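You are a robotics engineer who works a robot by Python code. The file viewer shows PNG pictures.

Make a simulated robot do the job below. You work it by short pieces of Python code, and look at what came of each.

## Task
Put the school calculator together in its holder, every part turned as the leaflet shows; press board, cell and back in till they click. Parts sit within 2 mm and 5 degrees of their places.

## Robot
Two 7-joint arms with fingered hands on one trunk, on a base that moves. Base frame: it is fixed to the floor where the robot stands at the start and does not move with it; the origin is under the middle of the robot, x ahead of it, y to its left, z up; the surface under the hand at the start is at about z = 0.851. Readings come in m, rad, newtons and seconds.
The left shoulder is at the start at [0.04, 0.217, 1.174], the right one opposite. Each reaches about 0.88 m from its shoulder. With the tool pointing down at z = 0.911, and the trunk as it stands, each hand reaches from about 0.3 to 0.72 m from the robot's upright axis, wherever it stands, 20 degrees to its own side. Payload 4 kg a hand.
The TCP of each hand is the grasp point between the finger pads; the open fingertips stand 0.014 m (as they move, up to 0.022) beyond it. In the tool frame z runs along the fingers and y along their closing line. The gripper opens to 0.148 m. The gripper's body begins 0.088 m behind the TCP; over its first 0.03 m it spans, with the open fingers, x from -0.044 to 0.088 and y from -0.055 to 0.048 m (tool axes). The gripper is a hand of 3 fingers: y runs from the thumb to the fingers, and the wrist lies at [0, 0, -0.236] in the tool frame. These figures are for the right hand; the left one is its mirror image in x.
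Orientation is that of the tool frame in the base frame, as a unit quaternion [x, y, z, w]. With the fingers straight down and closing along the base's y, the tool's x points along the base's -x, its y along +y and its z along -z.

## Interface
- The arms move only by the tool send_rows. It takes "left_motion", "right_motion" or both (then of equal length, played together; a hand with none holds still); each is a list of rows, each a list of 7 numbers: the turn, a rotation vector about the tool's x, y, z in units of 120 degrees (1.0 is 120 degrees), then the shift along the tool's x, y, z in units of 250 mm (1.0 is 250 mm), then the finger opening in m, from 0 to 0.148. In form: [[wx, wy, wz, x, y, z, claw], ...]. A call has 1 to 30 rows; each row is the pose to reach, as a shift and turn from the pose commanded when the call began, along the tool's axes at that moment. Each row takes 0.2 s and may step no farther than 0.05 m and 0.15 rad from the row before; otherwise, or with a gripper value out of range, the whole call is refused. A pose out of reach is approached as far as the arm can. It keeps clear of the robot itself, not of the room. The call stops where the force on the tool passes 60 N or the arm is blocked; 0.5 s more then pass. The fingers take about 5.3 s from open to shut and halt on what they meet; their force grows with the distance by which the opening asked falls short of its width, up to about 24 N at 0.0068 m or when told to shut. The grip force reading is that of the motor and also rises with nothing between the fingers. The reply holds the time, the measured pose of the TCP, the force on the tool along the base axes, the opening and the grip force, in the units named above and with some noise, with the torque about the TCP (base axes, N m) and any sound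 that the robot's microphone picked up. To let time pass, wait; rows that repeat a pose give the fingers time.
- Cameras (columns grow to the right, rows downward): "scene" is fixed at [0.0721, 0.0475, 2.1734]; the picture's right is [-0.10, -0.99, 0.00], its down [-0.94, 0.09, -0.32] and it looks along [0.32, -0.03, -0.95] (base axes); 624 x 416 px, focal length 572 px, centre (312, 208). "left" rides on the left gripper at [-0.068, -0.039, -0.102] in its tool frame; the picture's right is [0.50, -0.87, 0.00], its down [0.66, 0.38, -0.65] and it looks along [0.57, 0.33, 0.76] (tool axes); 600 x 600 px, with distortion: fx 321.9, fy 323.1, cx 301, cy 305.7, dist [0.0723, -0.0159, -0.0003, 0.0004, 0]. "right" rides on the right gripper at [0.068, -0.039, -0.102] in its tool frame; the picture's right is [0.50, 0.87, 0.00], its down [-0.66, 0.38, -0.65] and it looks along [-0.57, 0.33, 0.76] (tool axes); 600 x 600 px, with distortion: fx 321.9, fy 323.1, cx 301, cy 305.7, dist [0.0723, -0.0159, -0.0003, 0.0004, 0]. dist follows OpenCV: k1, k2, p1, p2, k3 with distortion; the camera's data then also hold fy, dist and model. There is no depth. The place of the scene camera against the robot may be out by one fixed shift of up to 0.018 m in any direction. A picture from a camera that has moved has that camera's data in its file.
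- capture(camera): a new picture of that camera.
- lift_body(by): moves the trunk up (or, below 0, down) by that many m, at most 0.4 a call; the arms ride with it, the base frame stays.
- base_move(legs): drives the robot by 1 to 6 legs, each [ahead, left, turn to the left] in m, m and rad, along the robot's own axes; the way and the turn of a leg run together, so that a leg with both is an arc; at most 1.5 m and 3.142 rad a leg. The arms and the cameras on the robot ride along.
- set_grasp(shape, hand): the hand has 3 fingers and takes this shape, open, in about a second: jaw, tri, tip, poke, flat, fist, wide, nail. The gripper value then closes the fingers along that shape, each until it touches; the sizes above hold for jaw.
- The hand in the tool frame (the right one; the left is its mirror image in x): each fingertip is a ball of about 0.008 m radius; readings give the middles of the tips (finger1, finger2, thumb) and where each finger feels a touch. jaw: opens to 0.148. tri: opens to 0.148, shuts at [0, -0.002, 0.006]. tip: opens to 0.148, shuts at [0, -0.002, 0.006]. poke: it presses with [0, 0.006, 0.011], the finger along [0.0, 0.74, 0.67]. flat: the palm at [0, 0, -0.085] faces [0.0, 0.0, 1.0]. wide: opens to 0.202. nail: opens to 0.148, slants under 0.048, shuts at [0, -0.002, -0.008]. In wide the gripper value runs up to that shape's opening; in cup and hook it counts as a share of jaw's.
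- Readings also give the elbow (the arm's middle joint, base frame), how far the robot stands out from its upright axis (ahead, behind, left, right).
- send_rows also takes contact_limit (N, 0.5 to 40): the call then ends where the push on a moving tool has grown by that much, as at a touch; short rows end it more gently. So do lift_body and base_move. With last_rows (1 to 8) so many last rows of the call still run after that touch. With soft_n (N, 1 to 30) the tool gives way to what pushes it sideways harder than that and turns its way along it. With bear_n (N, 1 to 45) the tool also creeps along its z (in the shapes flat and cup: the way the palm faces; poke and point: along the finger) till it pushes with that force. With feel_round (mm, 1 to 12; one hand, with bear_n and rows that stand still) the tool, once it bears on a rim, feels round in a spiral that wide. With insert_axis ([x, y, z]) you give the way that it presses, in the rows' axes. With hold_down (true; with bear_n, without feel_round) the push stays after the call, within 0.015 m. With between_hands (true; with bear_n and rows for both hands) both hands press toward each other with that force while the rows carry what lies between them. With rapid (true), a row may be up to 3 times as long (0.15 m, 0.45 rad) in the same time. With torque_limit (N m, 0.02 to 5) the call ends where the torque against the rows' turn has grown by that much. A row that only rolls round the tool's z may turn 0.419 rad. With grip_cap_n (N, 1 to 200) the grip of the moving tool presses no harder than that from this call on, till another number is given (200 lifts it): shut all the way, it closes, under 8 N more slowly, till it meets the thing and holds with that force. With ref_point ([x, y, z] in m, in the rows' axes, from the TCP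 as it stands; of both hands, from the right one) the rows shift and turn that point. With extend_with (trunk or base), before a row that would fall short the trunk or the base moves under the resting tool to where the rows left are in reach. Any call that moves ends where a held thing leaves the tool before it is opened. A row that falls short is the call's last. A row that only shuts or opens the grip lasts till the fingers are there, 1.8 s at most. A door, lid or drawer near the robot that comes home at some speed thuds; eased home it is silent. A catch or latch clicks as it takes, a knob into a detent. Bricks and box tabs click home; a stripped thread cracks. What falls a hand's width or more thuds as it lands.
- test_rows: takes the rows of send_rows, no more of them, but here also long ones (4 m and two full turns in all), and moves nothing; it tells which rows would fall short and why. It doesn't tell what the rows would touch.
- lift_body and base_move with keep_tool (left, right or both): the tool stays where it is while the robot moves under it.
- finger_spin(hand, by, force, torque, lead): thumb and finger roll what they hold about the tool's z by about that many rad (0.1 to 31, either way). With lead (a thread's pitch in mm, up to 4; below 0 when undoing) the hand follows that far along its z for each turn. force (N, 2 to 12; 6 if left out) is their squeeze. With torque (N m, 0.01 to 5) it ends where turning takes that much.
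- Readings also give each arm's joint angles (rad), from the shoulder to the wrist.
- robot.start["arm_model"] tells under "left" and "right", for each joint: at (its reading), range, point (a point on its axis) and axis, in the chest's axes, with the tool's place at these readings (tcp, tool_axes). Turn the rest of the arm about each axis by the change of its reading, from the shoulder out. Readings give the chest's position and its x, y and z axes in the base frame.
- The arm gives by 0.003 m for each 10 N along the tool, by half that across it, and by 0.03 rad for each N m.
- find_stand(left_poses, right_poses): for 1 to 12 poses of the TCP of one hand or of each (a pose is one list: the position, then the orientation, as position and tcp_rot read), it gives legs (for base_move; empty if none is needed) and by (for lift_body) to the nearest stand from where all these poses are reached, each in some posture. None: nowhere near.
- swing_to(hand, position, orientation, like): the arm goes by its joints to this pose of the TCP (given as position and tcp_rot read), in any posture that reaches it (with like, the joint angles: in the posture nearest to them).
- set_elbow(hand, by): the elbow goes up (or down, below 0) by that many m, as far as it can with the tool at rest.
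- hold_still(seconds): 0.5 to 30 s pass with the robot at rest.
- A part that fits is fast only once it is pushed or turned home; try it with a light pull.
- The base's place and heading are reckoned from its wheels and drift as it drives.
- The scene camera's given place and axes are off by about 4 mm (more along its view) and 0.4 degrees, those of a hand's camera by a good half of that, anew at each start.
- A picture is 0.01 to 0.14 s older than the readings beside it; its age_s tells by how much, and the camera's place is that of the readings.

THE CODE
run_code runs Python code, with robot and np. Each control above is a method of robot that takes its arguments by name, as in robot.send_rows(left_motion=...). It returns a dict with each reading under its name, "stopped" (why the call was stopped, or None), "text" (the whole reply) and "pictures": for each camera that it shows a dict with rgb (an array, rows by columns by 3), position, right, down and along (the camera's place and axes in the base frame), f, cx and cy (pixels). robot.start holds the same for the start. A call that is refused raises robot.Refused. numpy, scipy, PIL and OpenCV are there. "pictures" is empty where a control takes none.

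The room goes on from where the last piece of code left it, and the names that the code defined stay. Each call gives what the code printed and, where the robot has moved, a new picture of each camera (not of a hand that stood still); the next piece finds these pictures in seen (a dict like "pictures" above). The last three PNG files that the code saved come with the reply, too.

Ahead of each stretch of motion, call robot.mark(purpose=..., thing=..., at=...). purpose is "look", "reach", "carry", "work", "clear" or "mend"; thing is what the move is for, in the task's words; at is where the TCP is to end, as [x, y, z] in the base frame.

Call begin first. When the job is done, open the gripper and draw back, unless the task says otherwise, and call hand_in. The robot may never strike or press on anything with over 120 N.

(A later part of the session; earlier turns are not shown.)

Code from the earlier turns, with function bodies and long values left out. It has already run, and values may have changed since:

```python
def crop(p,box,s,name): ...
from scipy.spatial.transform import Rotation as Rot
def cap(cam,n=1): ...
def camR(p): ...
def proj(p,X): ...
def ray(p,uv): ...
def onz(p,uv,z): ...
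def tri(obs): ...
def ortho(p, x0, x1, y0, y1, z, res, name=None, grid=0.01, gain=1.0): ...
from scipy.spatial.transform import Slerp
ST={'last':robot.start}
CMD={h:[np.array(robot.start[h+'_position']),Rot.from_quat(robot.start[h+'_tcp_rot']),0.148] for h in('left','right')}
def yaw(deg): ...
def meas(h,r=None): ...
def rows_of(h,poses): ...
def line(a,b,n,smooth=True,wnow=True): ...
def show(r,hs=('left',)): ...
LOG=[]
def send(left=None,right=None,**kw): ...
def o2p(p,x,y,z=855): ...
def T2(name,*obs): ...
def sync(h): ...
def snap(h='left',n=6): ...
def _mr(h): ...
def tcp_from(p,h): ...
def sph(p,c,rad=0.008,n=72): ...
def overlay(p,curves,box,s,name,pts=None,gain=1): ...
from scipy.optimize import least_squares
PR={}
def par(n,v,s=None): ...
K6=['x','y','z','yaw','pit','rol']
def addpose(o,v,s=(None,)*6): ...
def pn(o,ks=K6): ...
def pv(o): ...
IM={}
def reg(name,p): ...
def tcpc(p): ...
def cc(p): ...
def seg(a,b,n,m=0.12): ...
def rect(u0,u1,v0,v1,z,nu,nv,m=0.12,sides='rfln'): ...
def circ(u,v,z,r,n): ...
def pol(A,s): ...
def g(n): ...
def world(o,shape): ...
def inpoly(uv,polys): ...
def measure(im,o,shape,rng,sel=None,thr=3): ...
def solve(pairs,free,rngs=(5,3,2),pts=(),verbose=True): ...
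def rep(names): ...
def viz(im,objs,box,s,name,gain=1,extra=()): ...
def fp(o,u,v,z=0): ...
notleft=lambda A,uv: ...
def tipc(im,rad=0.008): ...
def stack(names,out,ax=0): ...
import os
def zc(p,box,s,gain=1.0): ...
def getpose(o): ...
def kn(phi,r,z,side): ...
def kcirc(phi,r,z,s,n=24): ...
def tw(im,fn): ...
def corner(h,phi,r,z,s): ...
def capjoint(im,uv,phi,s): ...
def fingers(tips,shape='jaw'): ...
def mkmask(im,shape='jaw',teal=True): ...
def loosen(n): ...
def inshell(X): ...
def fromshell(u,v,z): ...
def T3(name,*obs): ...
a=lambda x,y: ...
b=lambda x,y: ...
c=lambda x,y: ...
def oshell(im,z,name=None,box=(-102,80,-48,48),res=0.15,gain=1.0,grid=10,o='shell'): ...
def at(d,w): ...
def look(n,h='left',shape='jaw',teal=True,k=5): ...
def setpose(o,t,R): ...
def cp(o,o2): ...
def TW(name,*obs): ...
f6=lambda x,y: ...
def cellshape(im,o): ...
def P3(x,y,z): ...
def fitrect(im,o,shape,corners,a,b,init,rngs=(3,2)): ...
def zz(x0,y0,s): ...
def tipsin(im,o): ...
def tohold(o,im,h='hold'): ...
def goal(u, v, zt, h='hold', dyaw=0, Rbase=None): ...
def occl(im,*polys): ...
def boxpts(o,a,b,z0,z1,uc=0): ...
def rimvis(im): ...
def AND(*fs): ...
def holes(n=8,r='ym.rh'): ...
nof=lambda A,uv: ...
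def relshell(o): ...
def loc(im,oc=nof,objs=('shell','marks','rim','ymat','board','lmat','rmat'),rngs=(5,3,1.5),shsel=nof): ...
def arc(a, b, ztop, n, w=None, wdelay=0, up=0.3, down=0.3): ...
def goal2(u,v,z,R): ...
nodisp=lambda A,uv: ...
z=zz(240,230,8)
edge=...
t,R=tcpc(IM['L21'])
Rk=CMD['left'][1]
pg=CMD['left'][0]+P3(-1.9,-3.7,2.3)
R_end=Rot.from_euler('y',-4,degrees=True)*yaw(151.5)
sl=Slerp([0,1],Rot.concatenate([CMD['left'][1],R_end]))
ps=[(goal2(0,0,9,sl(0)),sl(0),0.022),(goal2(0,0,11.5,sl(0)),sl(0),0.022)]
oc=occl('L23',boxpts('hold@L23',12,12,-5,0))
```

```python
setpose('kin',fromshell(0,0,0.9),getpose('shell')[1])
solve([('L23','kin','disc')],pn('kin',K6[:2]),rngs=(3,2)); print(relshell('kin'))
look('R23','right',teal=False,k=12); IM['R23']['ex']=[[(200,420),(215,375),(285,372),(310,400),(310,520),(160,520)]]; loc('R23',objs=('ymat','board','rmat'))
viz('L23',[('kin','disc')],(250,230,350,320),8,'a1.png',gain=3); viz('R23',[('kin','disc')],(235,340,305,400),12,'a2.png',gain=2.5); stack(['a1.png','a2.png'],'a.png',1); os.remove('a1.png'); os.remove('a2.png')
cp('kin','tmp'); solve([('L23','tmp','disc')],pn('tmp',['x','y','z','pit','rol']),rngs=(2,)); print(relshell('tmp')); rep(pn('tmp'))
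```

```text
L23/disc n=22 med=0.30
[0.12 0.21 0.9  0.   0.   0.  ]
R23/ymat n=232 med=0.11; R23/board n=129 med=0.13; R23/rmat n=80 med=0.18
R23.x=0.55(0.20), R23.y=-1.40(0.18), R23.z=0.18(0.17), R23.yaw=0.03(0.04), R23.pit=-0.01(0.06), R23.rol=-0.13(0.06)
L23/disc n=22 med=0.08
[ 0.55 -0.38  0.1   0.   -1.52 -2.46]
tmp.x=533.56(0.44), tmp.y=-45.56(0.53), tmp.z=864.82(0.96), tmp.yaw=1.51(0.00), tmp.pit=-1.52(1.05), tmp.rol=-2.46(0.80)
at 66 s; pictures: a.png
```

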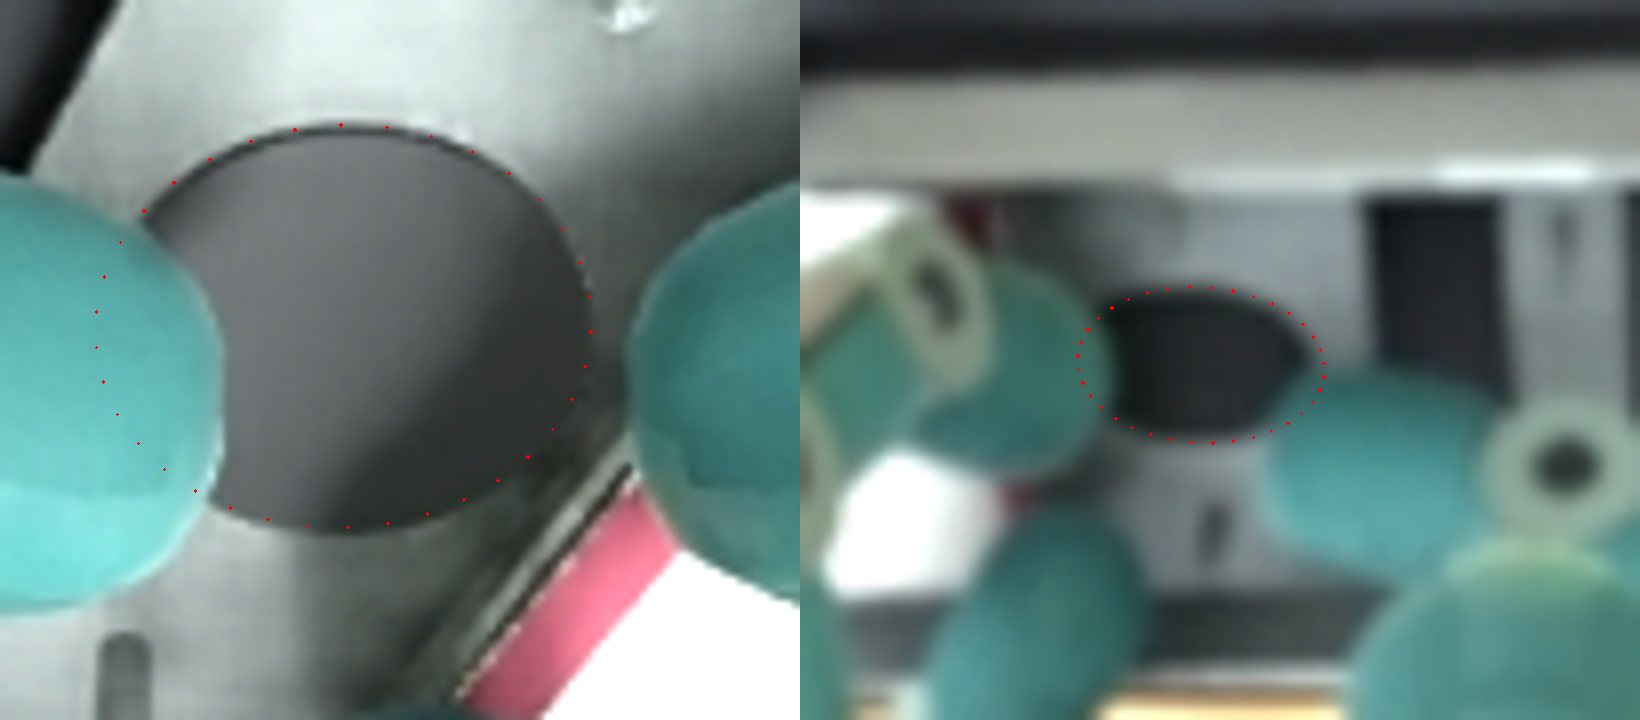

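```python
def trap(s,a=0.2):
    s=float(np.clip(s,0,1)); v=1/(1-a)
    return v*s*s/(2*a) if s<a else 1-v*(1-s)**2/(2*a) if s>1-a else v*(s-a/2)
def arc2(a,b,ztop,n,nup=4,ndown=4,h0=2,h1=1,wdelay=0):
    sl=Slerp([0,1],Rot.concatenate([a[1],b[1]])); out=[]
    for i in range(1,n+1):
        h=trap((i-h0)/(n-h0-h1)); p=np.asarray(a[0])*(1-h)+np.asarray(b[0])*h
        p[2]=a[0][2]+(ztop-a[0][2])*trap(i/nup,0.3)+(b[0][2]-ztop)*trap((i-n+ndown)/ndown,0.3)
        out.append((p,sl(min(h,1)),a[2] if i<=wdelay else b[2]))
    return out
PR['strip.pit']=PR['strip.rol']=0
cs,Rs=getpose('strip'); Rk=Rs*Rot.from_euler('y',4,degrees=True)*yaw(-90)
pk=cs+Rs.apply([0.0083,0,0]); pk[2]=0.8537
robot.mark(purpose='reach',thing='function key strip',at=[float(v) for v in pk])
CMD['left']=[*tcpc(IM['L23']),0.022]
r=send(left=arc2(CMD['left'],(pk+[0,0,0.015],Rk,0.032),0.895,27,ndown=6,h1=2,wdelay=2))
look('L24',shape='nail',teal=False); loc('L24',objs=('num','lmat','strip'))
print(tipsin('L24','strip'),tcpc(IM['L24'])[0]-pk)
viz('L24',[('num','num'),('strip','strip')],(130,60,520,420),4,'a.png',gain=1.1)
```

```text
t 71.9 stopped: None
left pos [0.4521 0.2035 0.8695] ypr [ 5.04  0.16 -3.66] cmd [0.451  0.2005 0.8687] F [-1.0, 0.1, 1.2] T [-0.03, -0.02, -0.02] w 0.0299 g 0.1
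  tips [[-0.0201, 0.0117, -0.0084], [0.021, 0.0118, -0.008], [0.0001, -0.0244, -0.0083]]
   left joints allow a turn about the tool's z of : [2.269, -4.363]
code9:78: RuntimeWarning: invalid value encountered in cast
  if 'mask' in p: ok&=~p['mask'][np.clip(uv[:,1].round().astype(int),0,H-1),np.clip(uv[:,0].round().astype(int),0,W-1)]
L24/num n=120 med=0.10; L24/lmat n=19 med=0.21; L24/strip n=131 med=0.06
L24.x=-0.06(0.03), L24.y=-1.12(0.02), L24.z=0.49(0.05), L24.yaw=0.05(0.03), L24.pit=0.06(0.04), L24.rol=-0.06(0.04)
[[ 21.9 -21.4  19.4]
 [ 21.9  19.7  19.2]
 [-14.2  -1.3  21.7]] [0.0012 0.0015 0.0166]
at 72 s; pictures: scene, left, a.png
```

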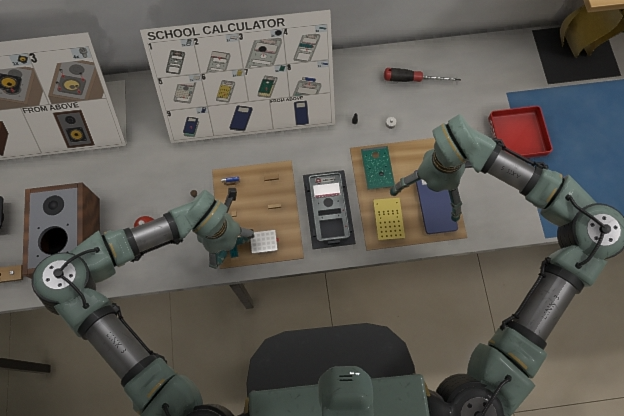

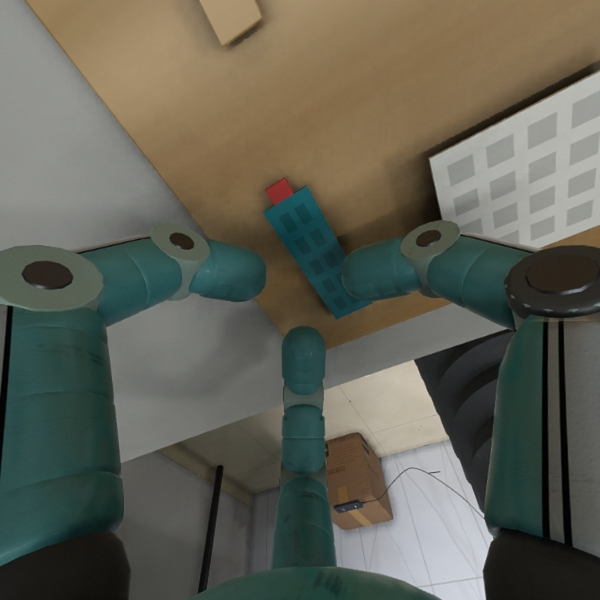

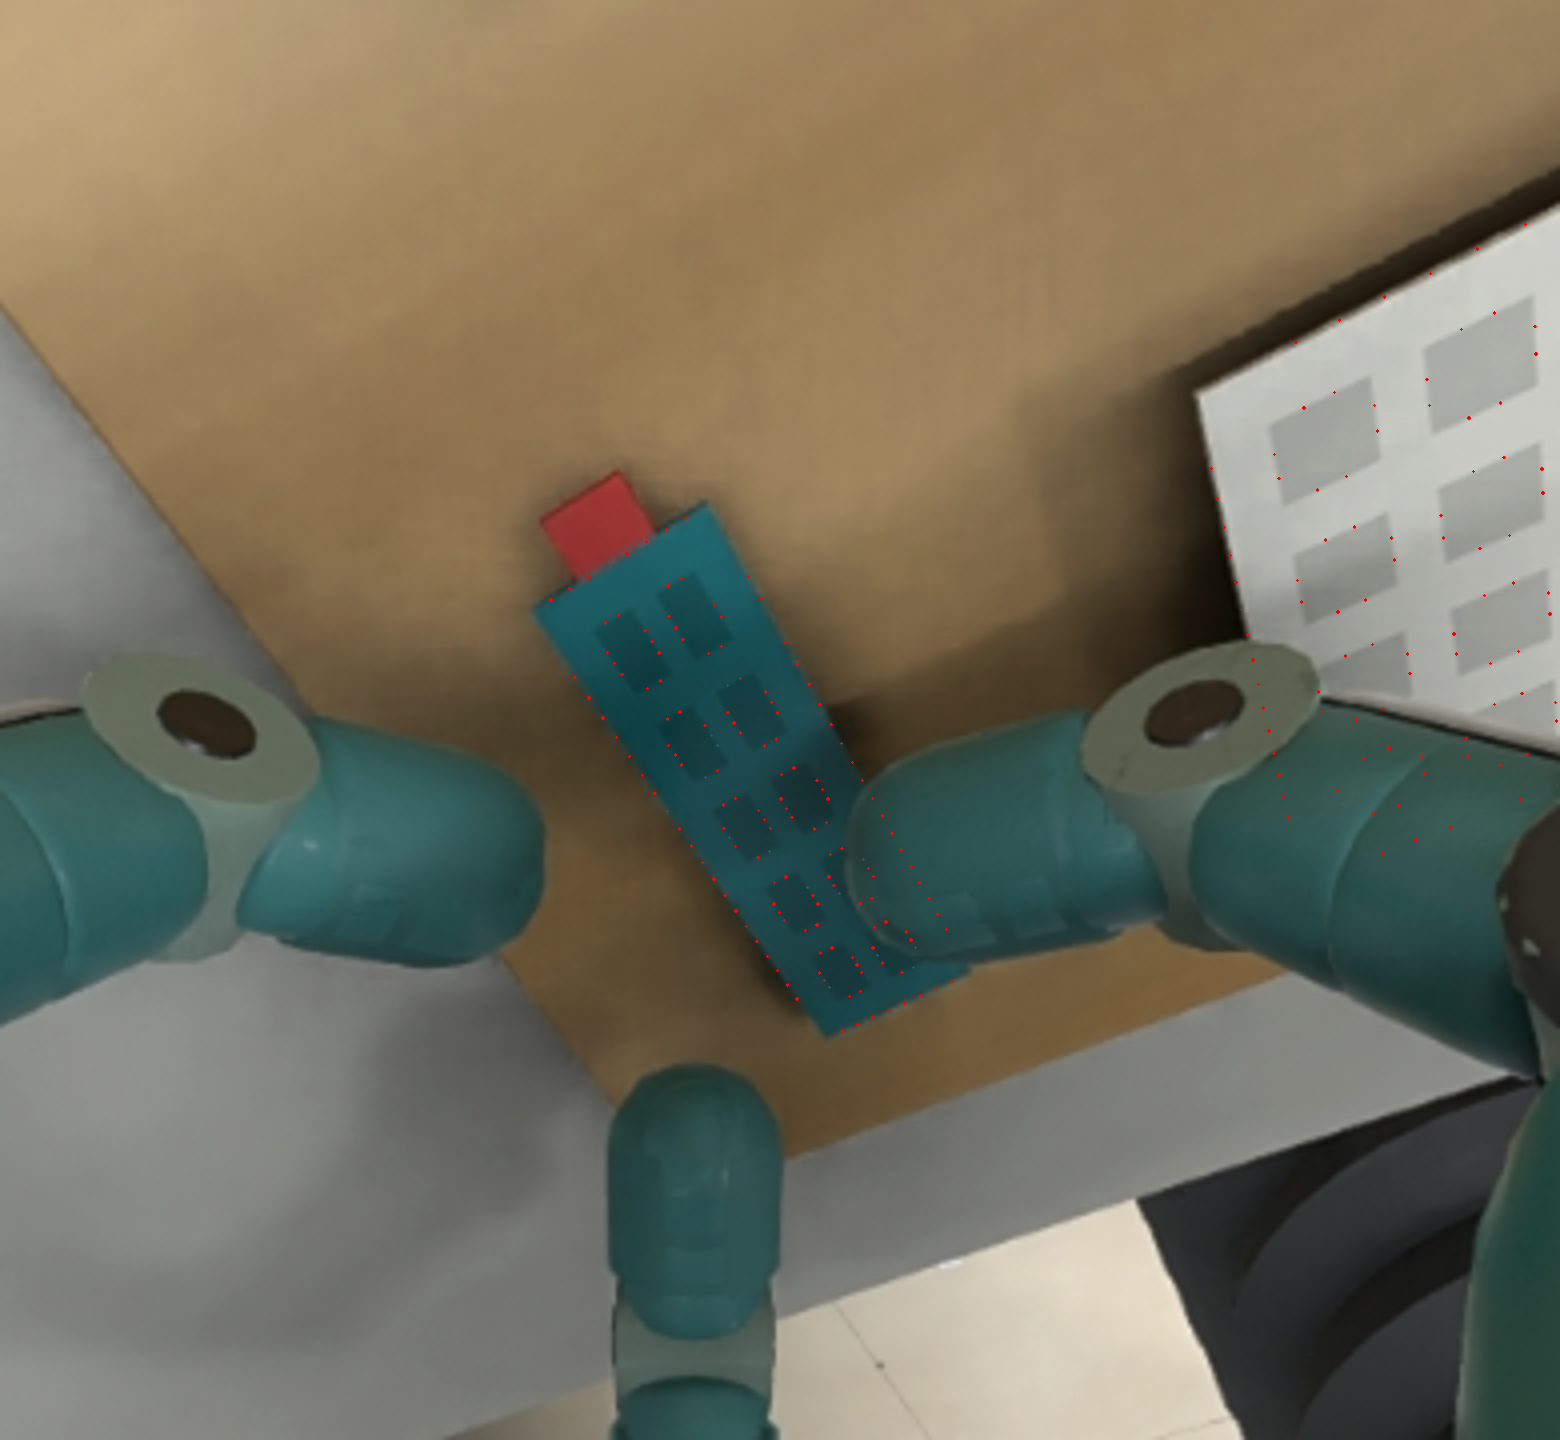

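```python
import warnings; warnings.filterwarnings('ignore')
def resync(im,k=1.0):
    h=IM[im]['cam']; t,R=tcpc(IM[im]); CMD[h][0]=k*t+(1-k)*CMD[h][0]; CMD[h][1]=Slerp([0,1],Rot.concatenate([CMD[h][1],R]))(k)
resync('L24',0.8); pk2=pk+Rs.apply([-0.0003,0,0])
r=send(left=line(CMD['left'],(pk2+[0,0,0.0045],Rk,0.032),4),contact_limit=2.5)
look('L25',shape='nail',teal=False); loc('L25',objs=('num','lmat','strip'))
print(tipsin('L25','strip'),tcpc(IM['L25'])[0]-pk)
```

```text
t 73.3 stopped: None
left pos [0.4499 0.1999 0.8591] ypr [ 4.71 -0.05 -4.25] cmd [0.451  0.2002 0.8582] F [0.0, -0.2, 0.3] T [-0.01, 0.03, 0.03] w 0.0299 g 0.0
  tips [[-0.0201, 0.0117, -0.0084], [0.021, 0.0118, -0.008], [0.0001, -0.0244, -0.0083]]
   left joints allow a turn about the tool's z of : [2.443, -4.363]
L25/num n=88 med=0.12; L25/lmat n=18 med=0.09; L25/strip n=141 med=0.06
L25.x=0.04(0.03), L25.y=-0.51(0.01), L25.z=-0.36(0.04), L25.yaw=-0.07(0.03), L25.pit=0.03(0.04), L25.rol=-0.06(0.04)
[[ 20.  -19.6   7.7]
 [ 20.3  21.5   7.3]
 [-15.9   0.9  10.3]] [-0.0006 -0.0005  0.0049]
at 73 s; pictures: scene, left
```

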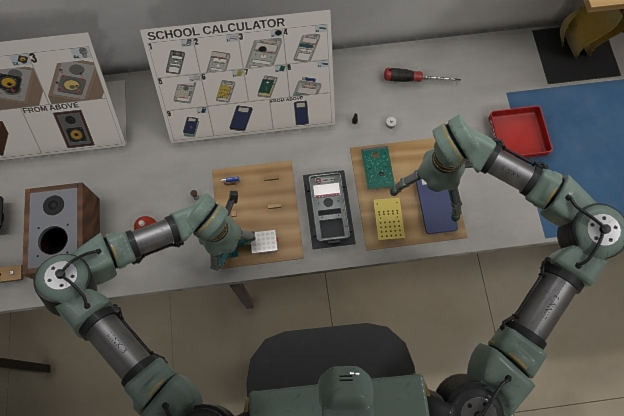

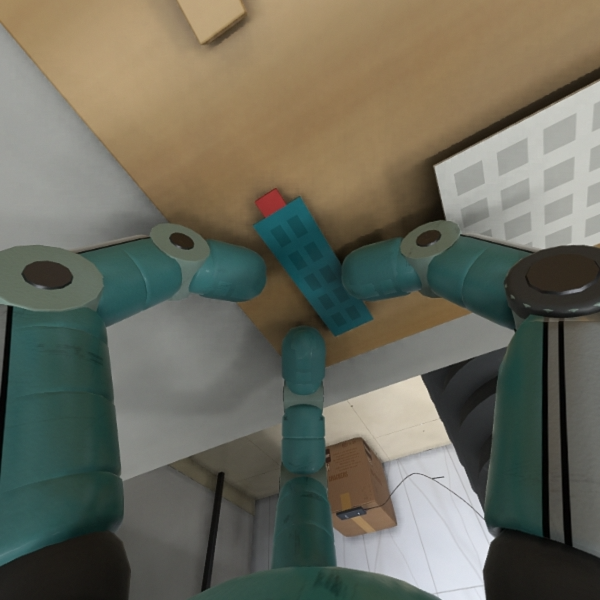

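```python
resync('L25',0.8); Rk=Rs*Rot.from_euler('y',3.2,degrees=True)*yaw(-90)
pk2=pk+Rs.apply([0.0008,0,0]); pk2[2]=0.8537
ps=line(CMD['left'],(pk2,Rk,0.032),4)
r=send(left=ps,contact_limit=3)
look('L26',shape='nail',teal=False); loc('L26',objs=('num','lmat','strip')); print(tipsin('L26','strip'),tcpc(IM['L26'])[0]-pk)
```

```text
t 74.5 stopped: None
left pos [0.4518 0.2005 0.8534] ypr [ 4.94 -0.21 -3.22] cmd [0.4509 0.2013 0.8537] F [0.6, -0.1, 0.8] T [0.01, -0.02, 0.02] w 0.0302 g 0.0
  tips [[-0.0201, 0.0117, -0.0084], [0.021, 0.0118, -0.008], [0.0001, -0.0244, -0.0083]]
   left joints allow a turn about the tool's z of : [2.443, -4.363]
L26/num n=69 med=0.12; L26/lmat n=19 med=0.19; L26/strip n=145 med=0.06
L26.x=-0.03(0.03), L26.y=-0.31(0.01), L26.z=0.34(0.04), L26.yaw=0.08(0.03), L26.pit=0.08(0.04), L26.rol=-0.08(0.05)
[[ 20.7 -20.6   3.6]
 [ 20.7  20.5   3.1]
 [-15.4  -0.4   5.5]] [0.0005 0.0003 0.0005]
at 75 s; pictures: scene, left
```

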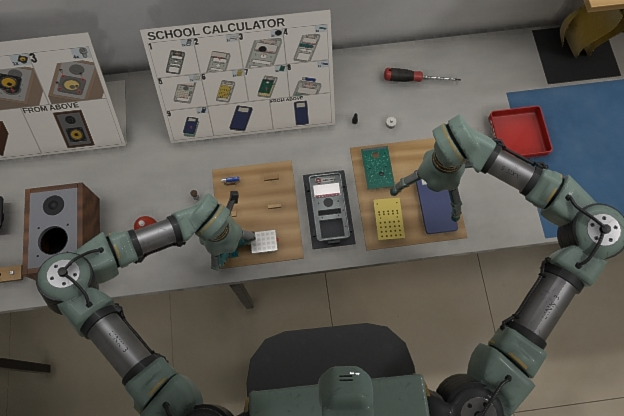

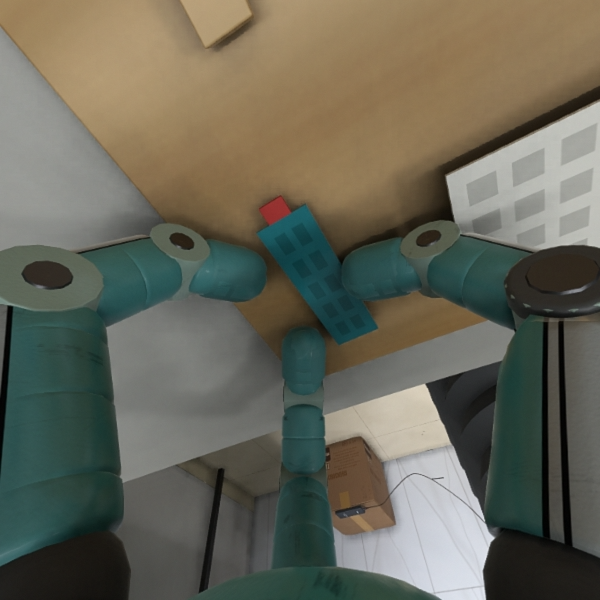

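```python
resync('L26',0.5); Rk=Rs*Rot.from_euler('y',2.4,degrees=True)*yaw(-90)
pk3=pk+Rs.apply([-0.0012,0,0]); pk3[2]=0.8536
r=send(left=line(CMD['left'],(pk3,Rk,0.026),3,False)+[(pk3,Rk,0.0)]*2,grip_cap_n=3)
look('L27',shape='nail',teal=False); loc('L27',objs=('num','lmat'))
cp('strip','s27'); PR['s27.y']+=2; solve([('L27','s27','strip')],pn('s27',['x','y','yaw']),rngs=(5,3));solve([('L27','s27','strip')],pn('s27'),rngs=(2,1.5)); rep(pn('s27')); print(tipsin('L27','s27'))
viz('L27',[('s27','strip')],(220,170,400,370),7,'a.png',gain=1.4)
```

```text
t 76.9 stopped: None
left pos [0.4514 0.1992 0.8558] ypr [ 4.93 -0.02 -2.18] cmd [0.4511 0.1993 0.8536] F [-0.8, 0.2, 3.7] T [-0.06, -0.03, 0.0] w 0.0116 g 3.5
  tips [[-0.0069, 0.0049, -0.008], [0.0069, 0.0053, -0.0088], [0.0003, -0.022, -0.0087]]
   left_mean force : [-0.86, 0.01, 5.0]
   left_touch : [[-0.0044, 0.0019, -0.0031], [0.0036, 0.0027, -0.0032], [0.0007, -0.0183, -0.0013]]
   right_mean force : [-0.01, -0.05, 0.05]
   left joints allow a turn about the tool's z of : [2.443, -4.363]
L27/num n=73 med=0.12; L27/lmat n=18 med=0.17
L27.x=-0.29(0.09), L27.y=-0.78(0.04), L27.z=-0.51(0.07), L27.yaw=0.02(0.06), L27.pit=0.26(0.05), L27.rol=-0.17(0.06)
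L27/strip n=62 med=0.06
L27/strip n=56 med=0.05
s27.x=451.66(0.30), s27.y=195.69(0.11), s27.z=858.48(0.46), s27.yaw=94.74(0.15), s27.pit=1.22(1.00), s27.rol=-0.27(0.40)
[[  7.5  -7.    4.7]
 [  7.9   6.8   5.6]
 [-19.4   0.1   6. ]]
at 77 s; pictures: scene, left, a.png
```

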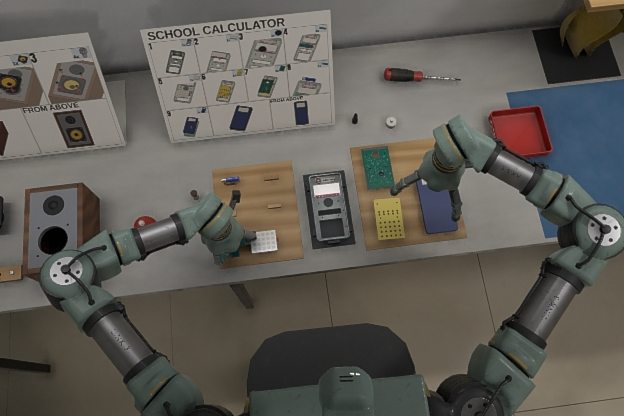

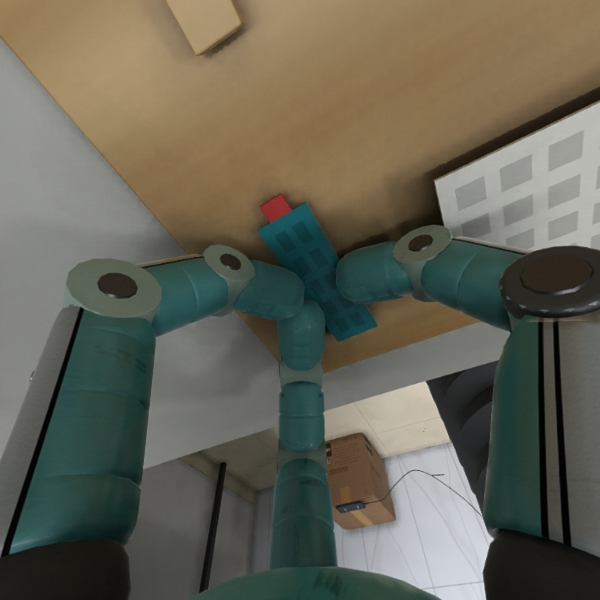

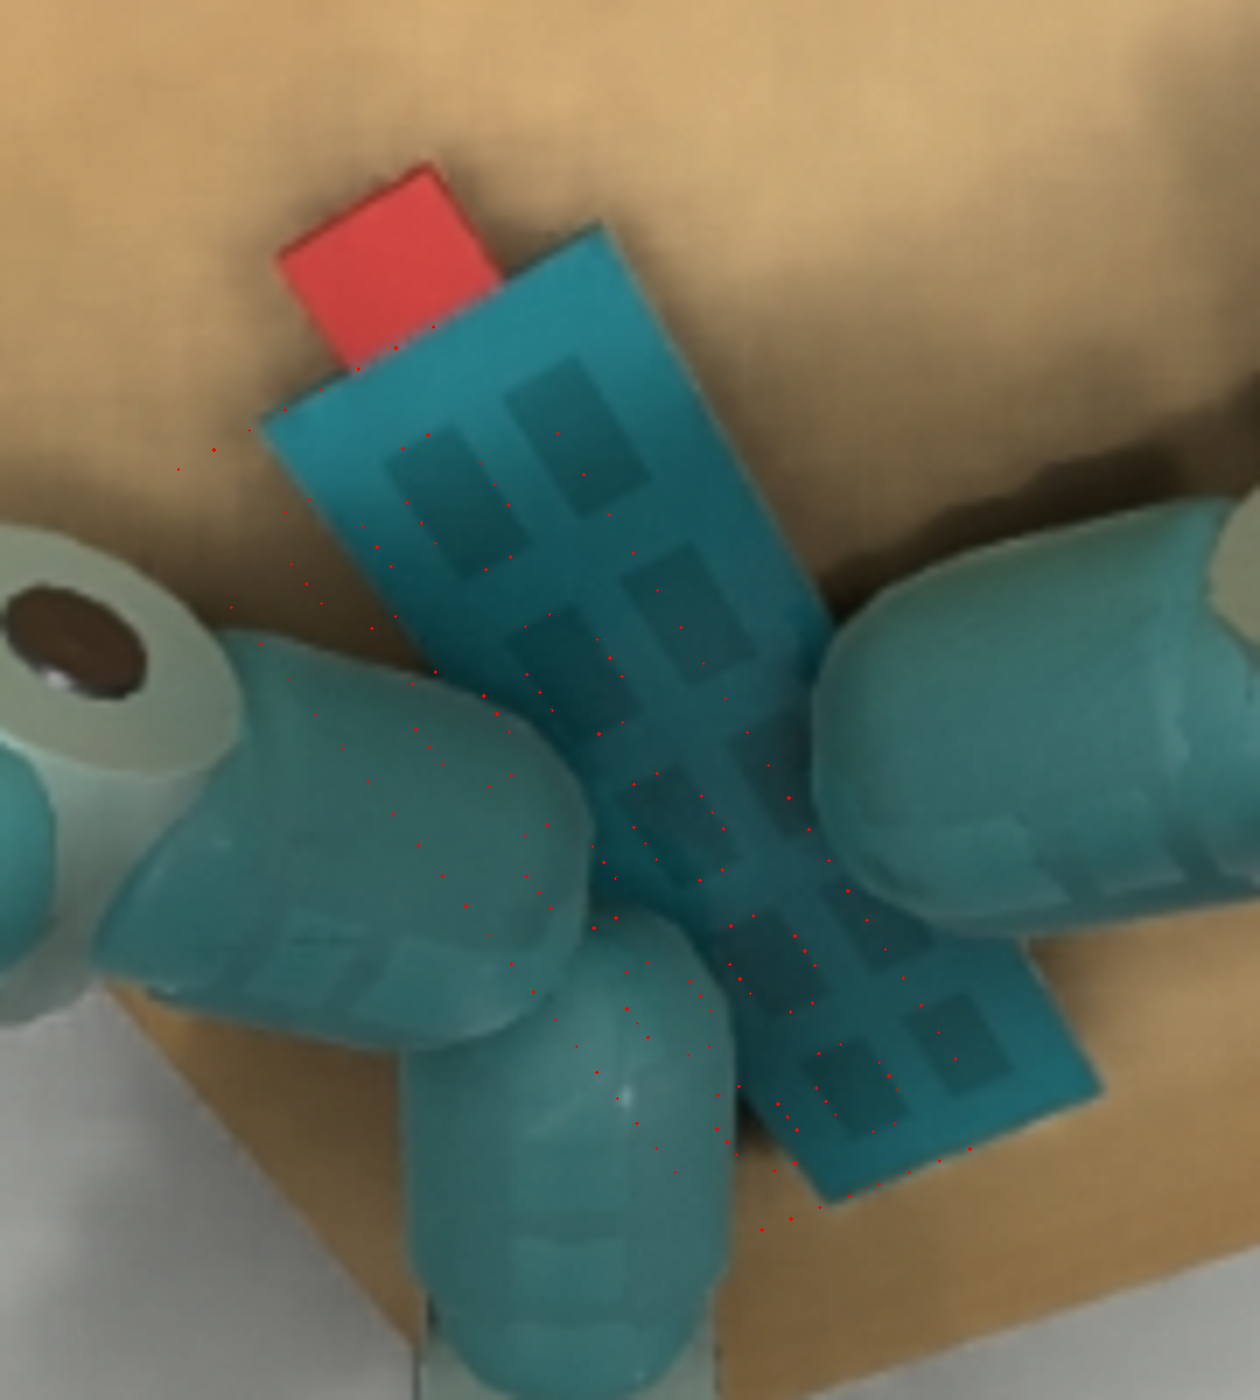

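```python
PR['s27.y']-=6.5; PR['s27.x']+=0.5; solve([('L27','s27','strip')],pn('s27'),rngs=(2,1.5)); rep(pn('s27')); print(tipsin('L27','s27'))
tohold('s27','L27'); print(pv('hold'))
robot.mark(purpose='carry',thing='function key strip',at=[0.518,-0.046,0.867])
p0,R0_=CMD['left'][:2]
r=send(left=[(p0+[0,0,d/1000],R0_,0.0) for d in(3,7,13,20)])
look('L28',shape='nail',teal=False); loc('L28',objs=('num','lmat'))
solve([('L28','hold@L28','strip')],pn('hold'),rngs=(3,2,1.5)); rep(pn('hold')); print(tipsin('L28','hold@L28'))
viz('L28',[('hold@L28','strip')],(220,170,400,370),6,'a.png',gain=1.4)
```

```text
L27/strip n=113 med=0.07
s27.x=451.92(0.16), s27.y=189.34(0.05), s27.z=858.12(0.25), s27.yaw=94.81(0.08), s27.pit=0.14(0.46), s27.rol=0.11(0.23)
[[ 13.9  -7.3   5. ]
 [ 14.3   6.5   5.8]
 [-12.9  -0.2   6.7]]
[  0.41  -8.81  -2.46  90.14   2.18 179.89]
t 78.1 stopped: stopped in row 4 (left hand): the held thing left the tool; the commanded pose is now the measured one
left pos [0.4507 0.1992 0.8734] ypr [ 4.93  0.09 -2.18] cmd [0.4507 0.1992 0.8734] F [-0.3, 0.3, 0.0] T [-0.01, 0.0, -0.06] w 0.003 g 0.0
  tips [[-0.0067, 0.002, -0.0073], [0.0078, 0.0039, -0.0065], [0.0003, -0.0134, -0.0081]]
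   left joints allow a turn about the tool's z of : [2.269, -4.363]
   stopped in row 4 (left hand) : the held thing left the tool; the commanded pose is now the measured one
L28/num n=150 med=0.12; L28/lmat n=12 med=0.50
L28.x=0.06(0.08), L28.y=-0.53(0.03), L28.z=-0.26(0.10), L28.yaw=-0.04(0.04), L28.pit=0.24(0.05), L28.rol=-0.12(0.06)
L28/strip n=15 med=0.09
hold.x=-2.85(0.84), hold.y=-9.56(0.43), hold.z=-8.18(1.27), hold.yaw=91.73(0.46), hold.pit=0.20(0.94), hold.rol=173.33(0.77)
[[11.7 -3.4 -1.3]
 [13.1 11.2 -0.4]
 [-3.9  3.   0.3]]
at 78 s; pictures: scene, left, a.png
```

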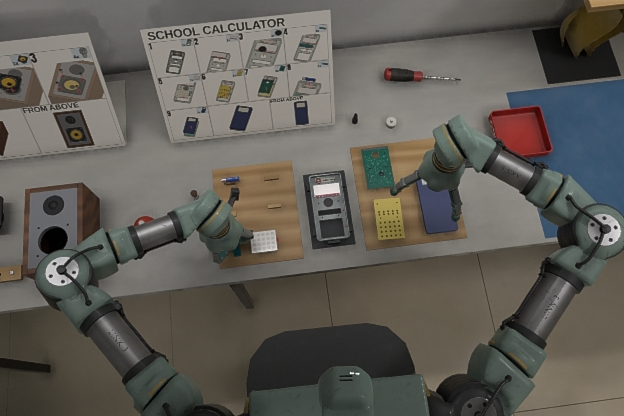

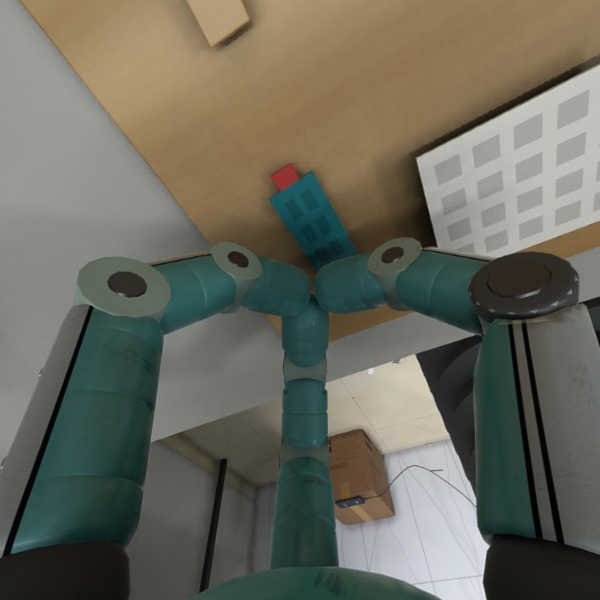

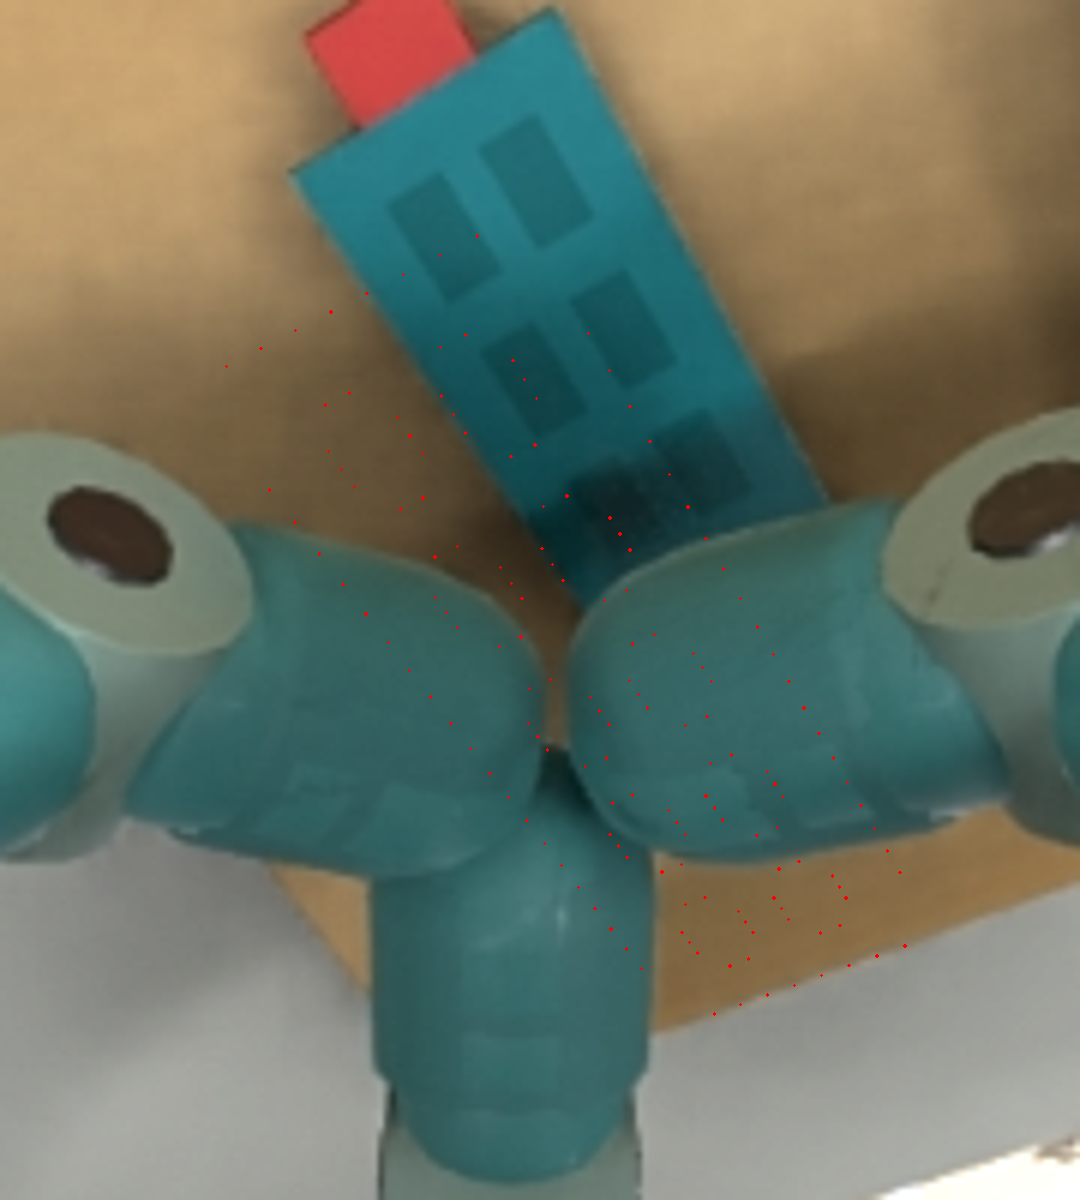

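```python
cp('s27','strip'); PR['strip.pit']=PR['strip.rol']=0; PR['strip.z']=858.3
solve([('L28','strip','strip')],pn('strip',['x','y','yaw']),rngs=(4,2,1.5)); rep(pn('strip'))
viz('L28',[('strip','strip')],(220,140,400,320),5,'b.png',gain=1.4)
cs,Rs=getpose('strip'); Rk=Rs*yaw(90); pk=cs+Rs.apply([-0.0055,0,0]); pk[2]=0.853
robot.mark(purpose='mend',thing='function key strip',at=[float(v) for v in pk])
resync('L28'); a=CMD['left']; ps=[]; y1=PR['strip.yaw']+90; T0=(a[1]*yaw(4.9).inv()).as_rotvec()
for i in range(1,27):
    h=trap(i/26,0.15); p=a[0]*(1-h)+pk*h; p[2]=0.874-0.008*trap((i-20)/6)
    ps.append((p,Rot.from_rotvec(T0*(1-h))*yaw(4.9+(y1-4.9)*h),0.034))
r=send(left=ps)
look('L29',shape='nail',teal=False); loc('L29',objs=('num','lmat','strip')); print(tipsin('L29','strip'),tcpc(IM['L29'])[0]-pk)
viz('L29',[('num','num'),('strip','strip')],(100,100,500,420),4,'a.png',gain=1.2)
```

```text
L28/strip n=22 med=0.21
strip.x=452.86(0.05), strip.y=189.16(0.06), strip.z=858.30(0.00), strip.yaw=95.47(0.24), strip.pit=0.00(0.00), strip.rol=0.00(0.00)
t 83.8 stopped: None
left pos [0.4535 0.184  0.8668] ypr [-174.27    0.24   -0.22] cmd [0.4534 0.1837 0.866 ] F [0.7, -0.3, -0.6] T [0.01, -0.02, -0.01] w 0.0329 g 0.0
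  tips [[-0.0224, 0.0119, -0.0077], [0.0209, 0.0121, -0.0089], [0.0009, -0.025, -0.0081]]
   left joints allow a turn about the tool's z of : [5.585, -1.047]
L29/num n=122 med=0.07; L29/lmat n=53 med=0.14; L29/strip n=33 med=0.29
L29.x=-0.25(0.02), L29.y=-0.09(0.03), L29.z=-0.48(0.05), L29.yaw=0.01(0.02), L29.pit=0.03(0.03), L29.rol=0.19(0.04)
[[-17.3  22.4  15.8]
 [-17.3 -20.8  17.1]
 [ 19.7  -0.7  16.4]] [-0.0001  0.0002  0.0135]
at 84 s; pictures: scene, left, b.png, a.png
```

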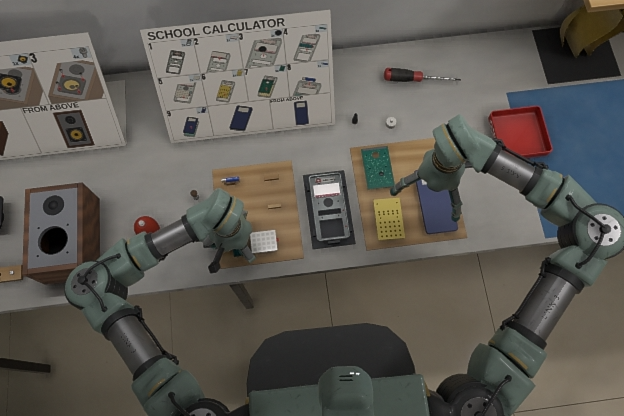

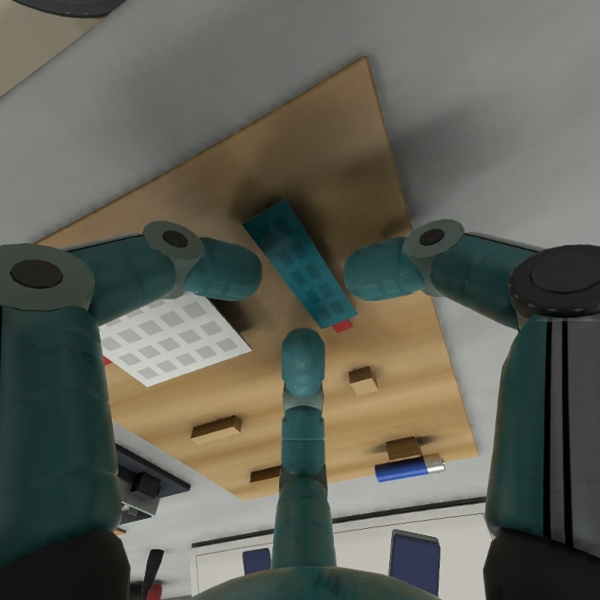

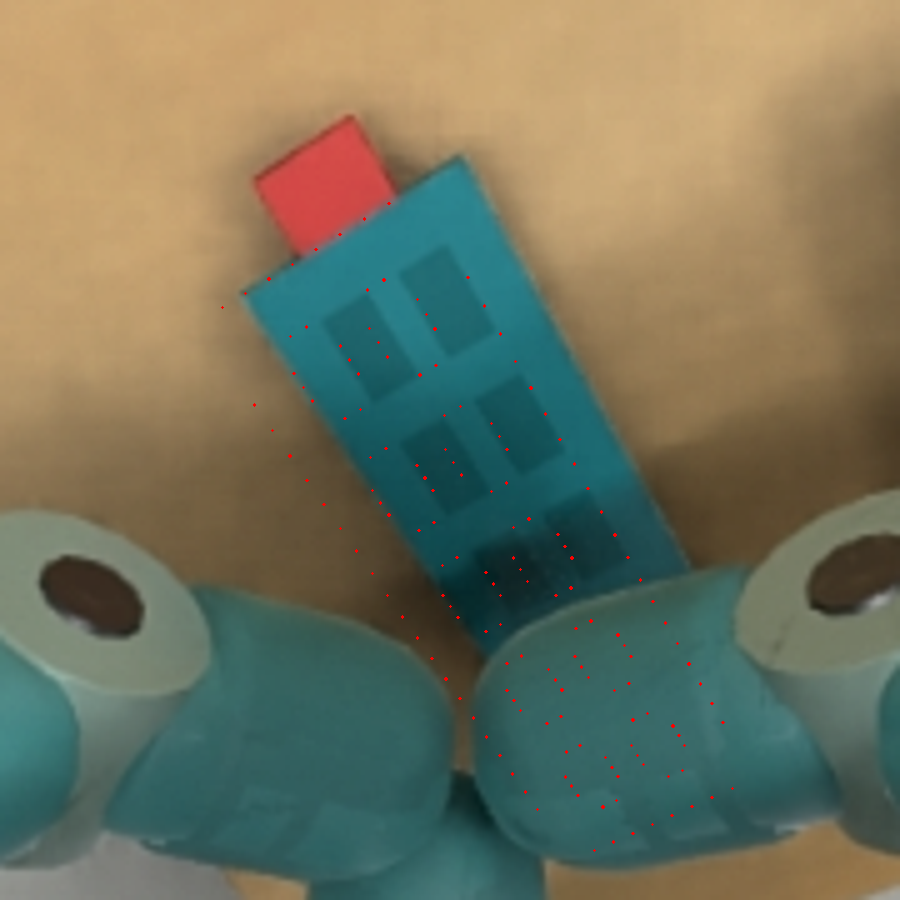

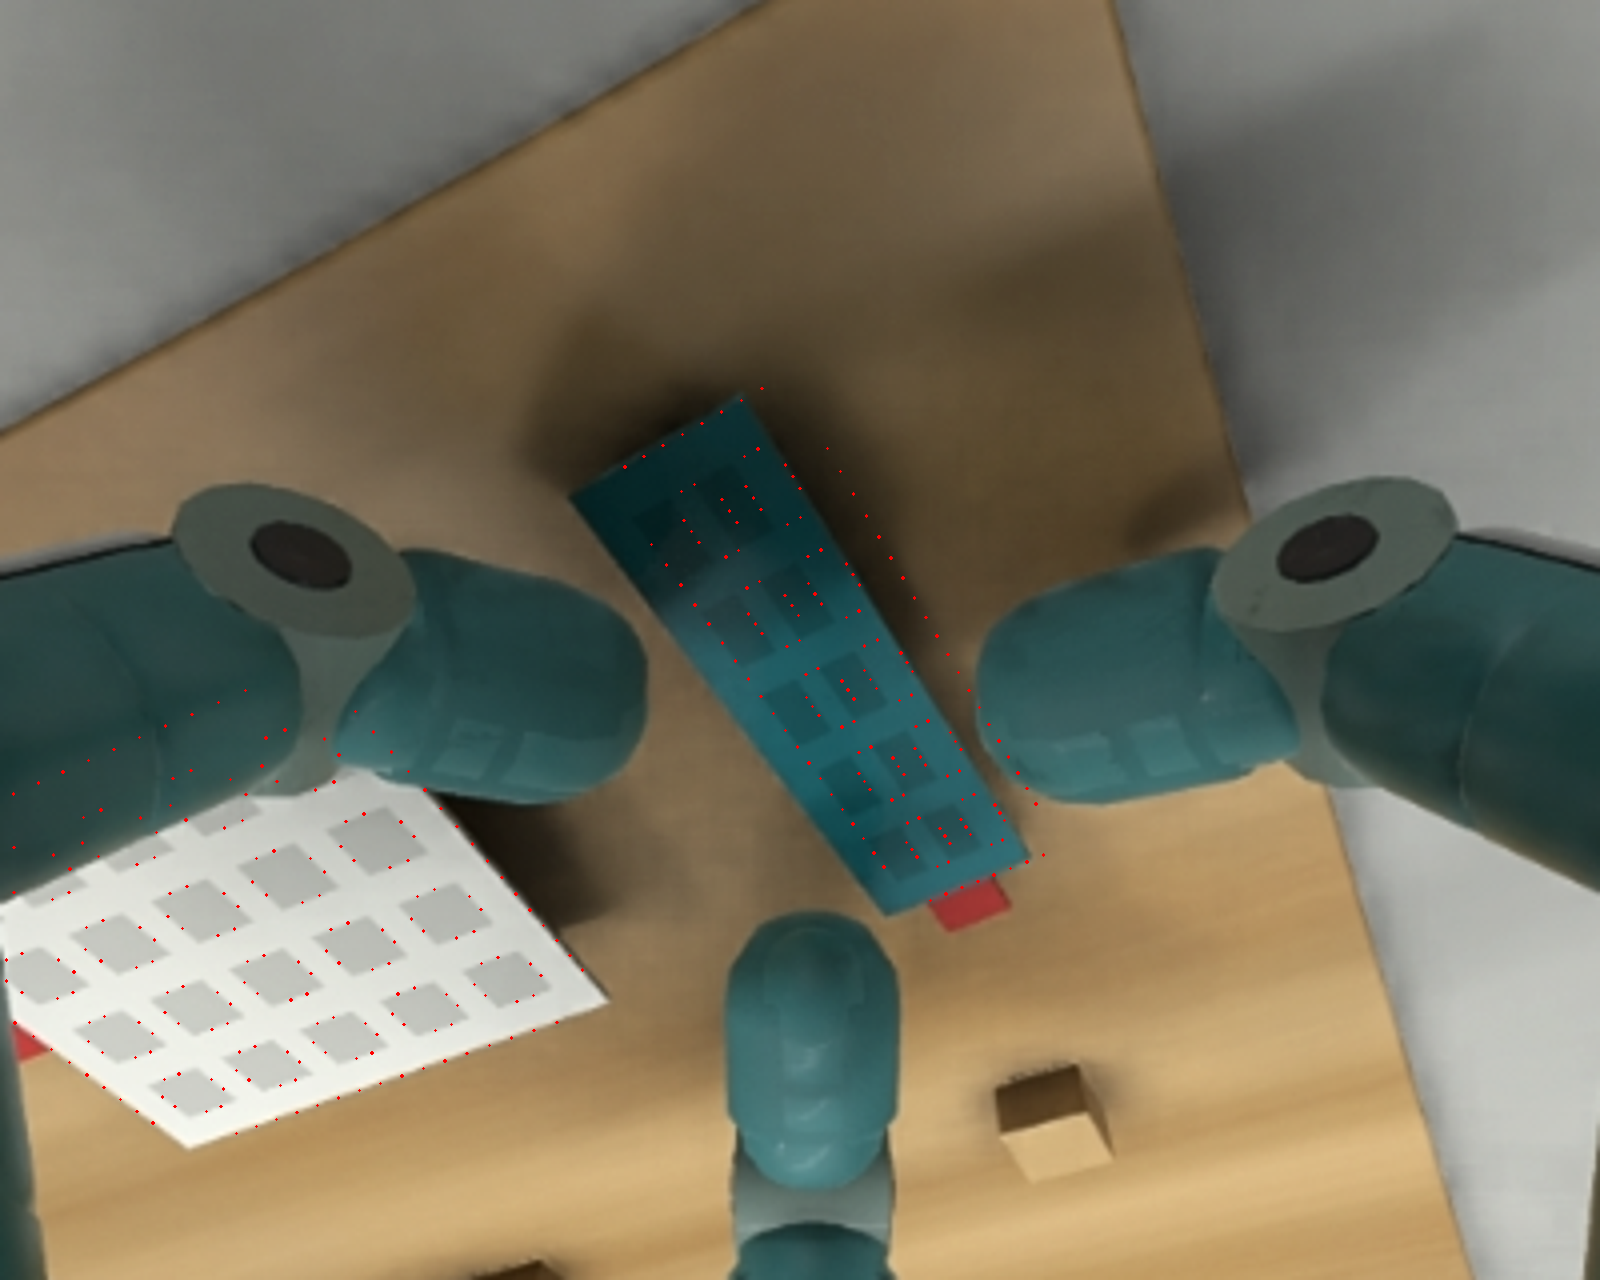

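```python
PR['strip.y']-=4.1; PR['strip.x']+=0.4
loc('L29',objs=('num','lmat')); solve([('L29','strip','strip'),('L28','strip','strip')],pn('strip',['x','y','z','yaw']),rngs=(3,2,1.5)); rep(pn('strip'))
assert len(ST['ms'][0]['idx'])>110
cs,Rs=getpose('strip'); Rk=Rs*yaw(90); pk=cs+Rs.apply([-0.0055,0,0]); pk[2]=0.8555
resync('L29',0.8)
ps=line(CMD['left'],(pk+[0,0,0.007],Rk,0.034),3); ps+=line(ps[-1],(pk,Rk,0.034),3)
r=send(left=ps,contact_limit=3); assert not r['stopped']
r=send(left=[ps[-1]]*5,bear_n=3)
look('L30',shape='nail',teal=False); loc('L30',objs=('num','lmat','strip')); print(tipsin('L30','strip'))
```

```text
L29/num n=122 med=0.07; L29/lmat n=51 med=0.10
L29.x=-0.27(0.02), L29.y=-0.06(0.04), L29.z=-0.54(0.06), L29.yaw=0.01(0.02), L29.pit=0.05(0.03), L29.rol=0.12(0.04)
L29/strip n=138 med=0.12; L28/strip n=85 med=0.14
strip.x=453.13(0.02), strip.y=185.42(0.01), strip.z=858.16(0.03), strip.yaw=95.69(0.05), strip.pit=0.00(0.00), strip.rol=0.00(0.00)
t 85.4 stopped: None
left pos [0.4538 0.1802 0.8563] ypr [-174.27    0.12   -0.11] cmd [0.4537 0.18   0.8555] F [0.2, -0.6, -0.8] T [0.01, 0.0, -0.01] w 0.0329 g 0.0
  tips [[-0.0224, 0.0119, -0.0077], [0.0209, 0.0121, -0.0089], [0.0009, -0.025, -0.0081]]
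   left joints allow a turn about the tool's z of : [5.585, -1.047]
t 86.8 stopped: None
left pos [0.454  0.179  0.8528] ypr [-174.27    0.23    0.01] cmd [0.454  0.179  0.8528] F [-0.1, -0.6, 4.4] T [-0.04, 0.01, -0.01] w 0.034 g 0.1
  tips [[-0.0223, 0.0124, -0.0096], [0.0209, 0.0121, -0.0089], [0.0009, -0.025, -0.0081]]
   left_mean force : [-0.12, 0.35, 1.79]
   left_touch : [[-0.0183, 0.0112, -0.0015], [0.0158, 0.0115, -0.0009], [0.0, -0.0245, 0.0006]]
   right_mean force : [0.48, -0.21, -0.16]
   left joints allow a turn about the tool's z of : [5.585, -1.047]
L30/num n=122 med=0.09; L30/lmat n=41 med=0.11; L30/strip n=149 med=0.10
L30.x=-0.78(0.02), L30.y=0.65(0.02), L30.z=-0.15(0.03), L30.yaw=0.02(0.02), L30.pit=0.11(0.02), L30.rol=0.05(0.03)
[[-18.1  22.1   3.9]
 [-17.7 -21.1   3.3]
 [ 19.4  -1.1   2.5]]
at 87 s; pictures: scene, left
```

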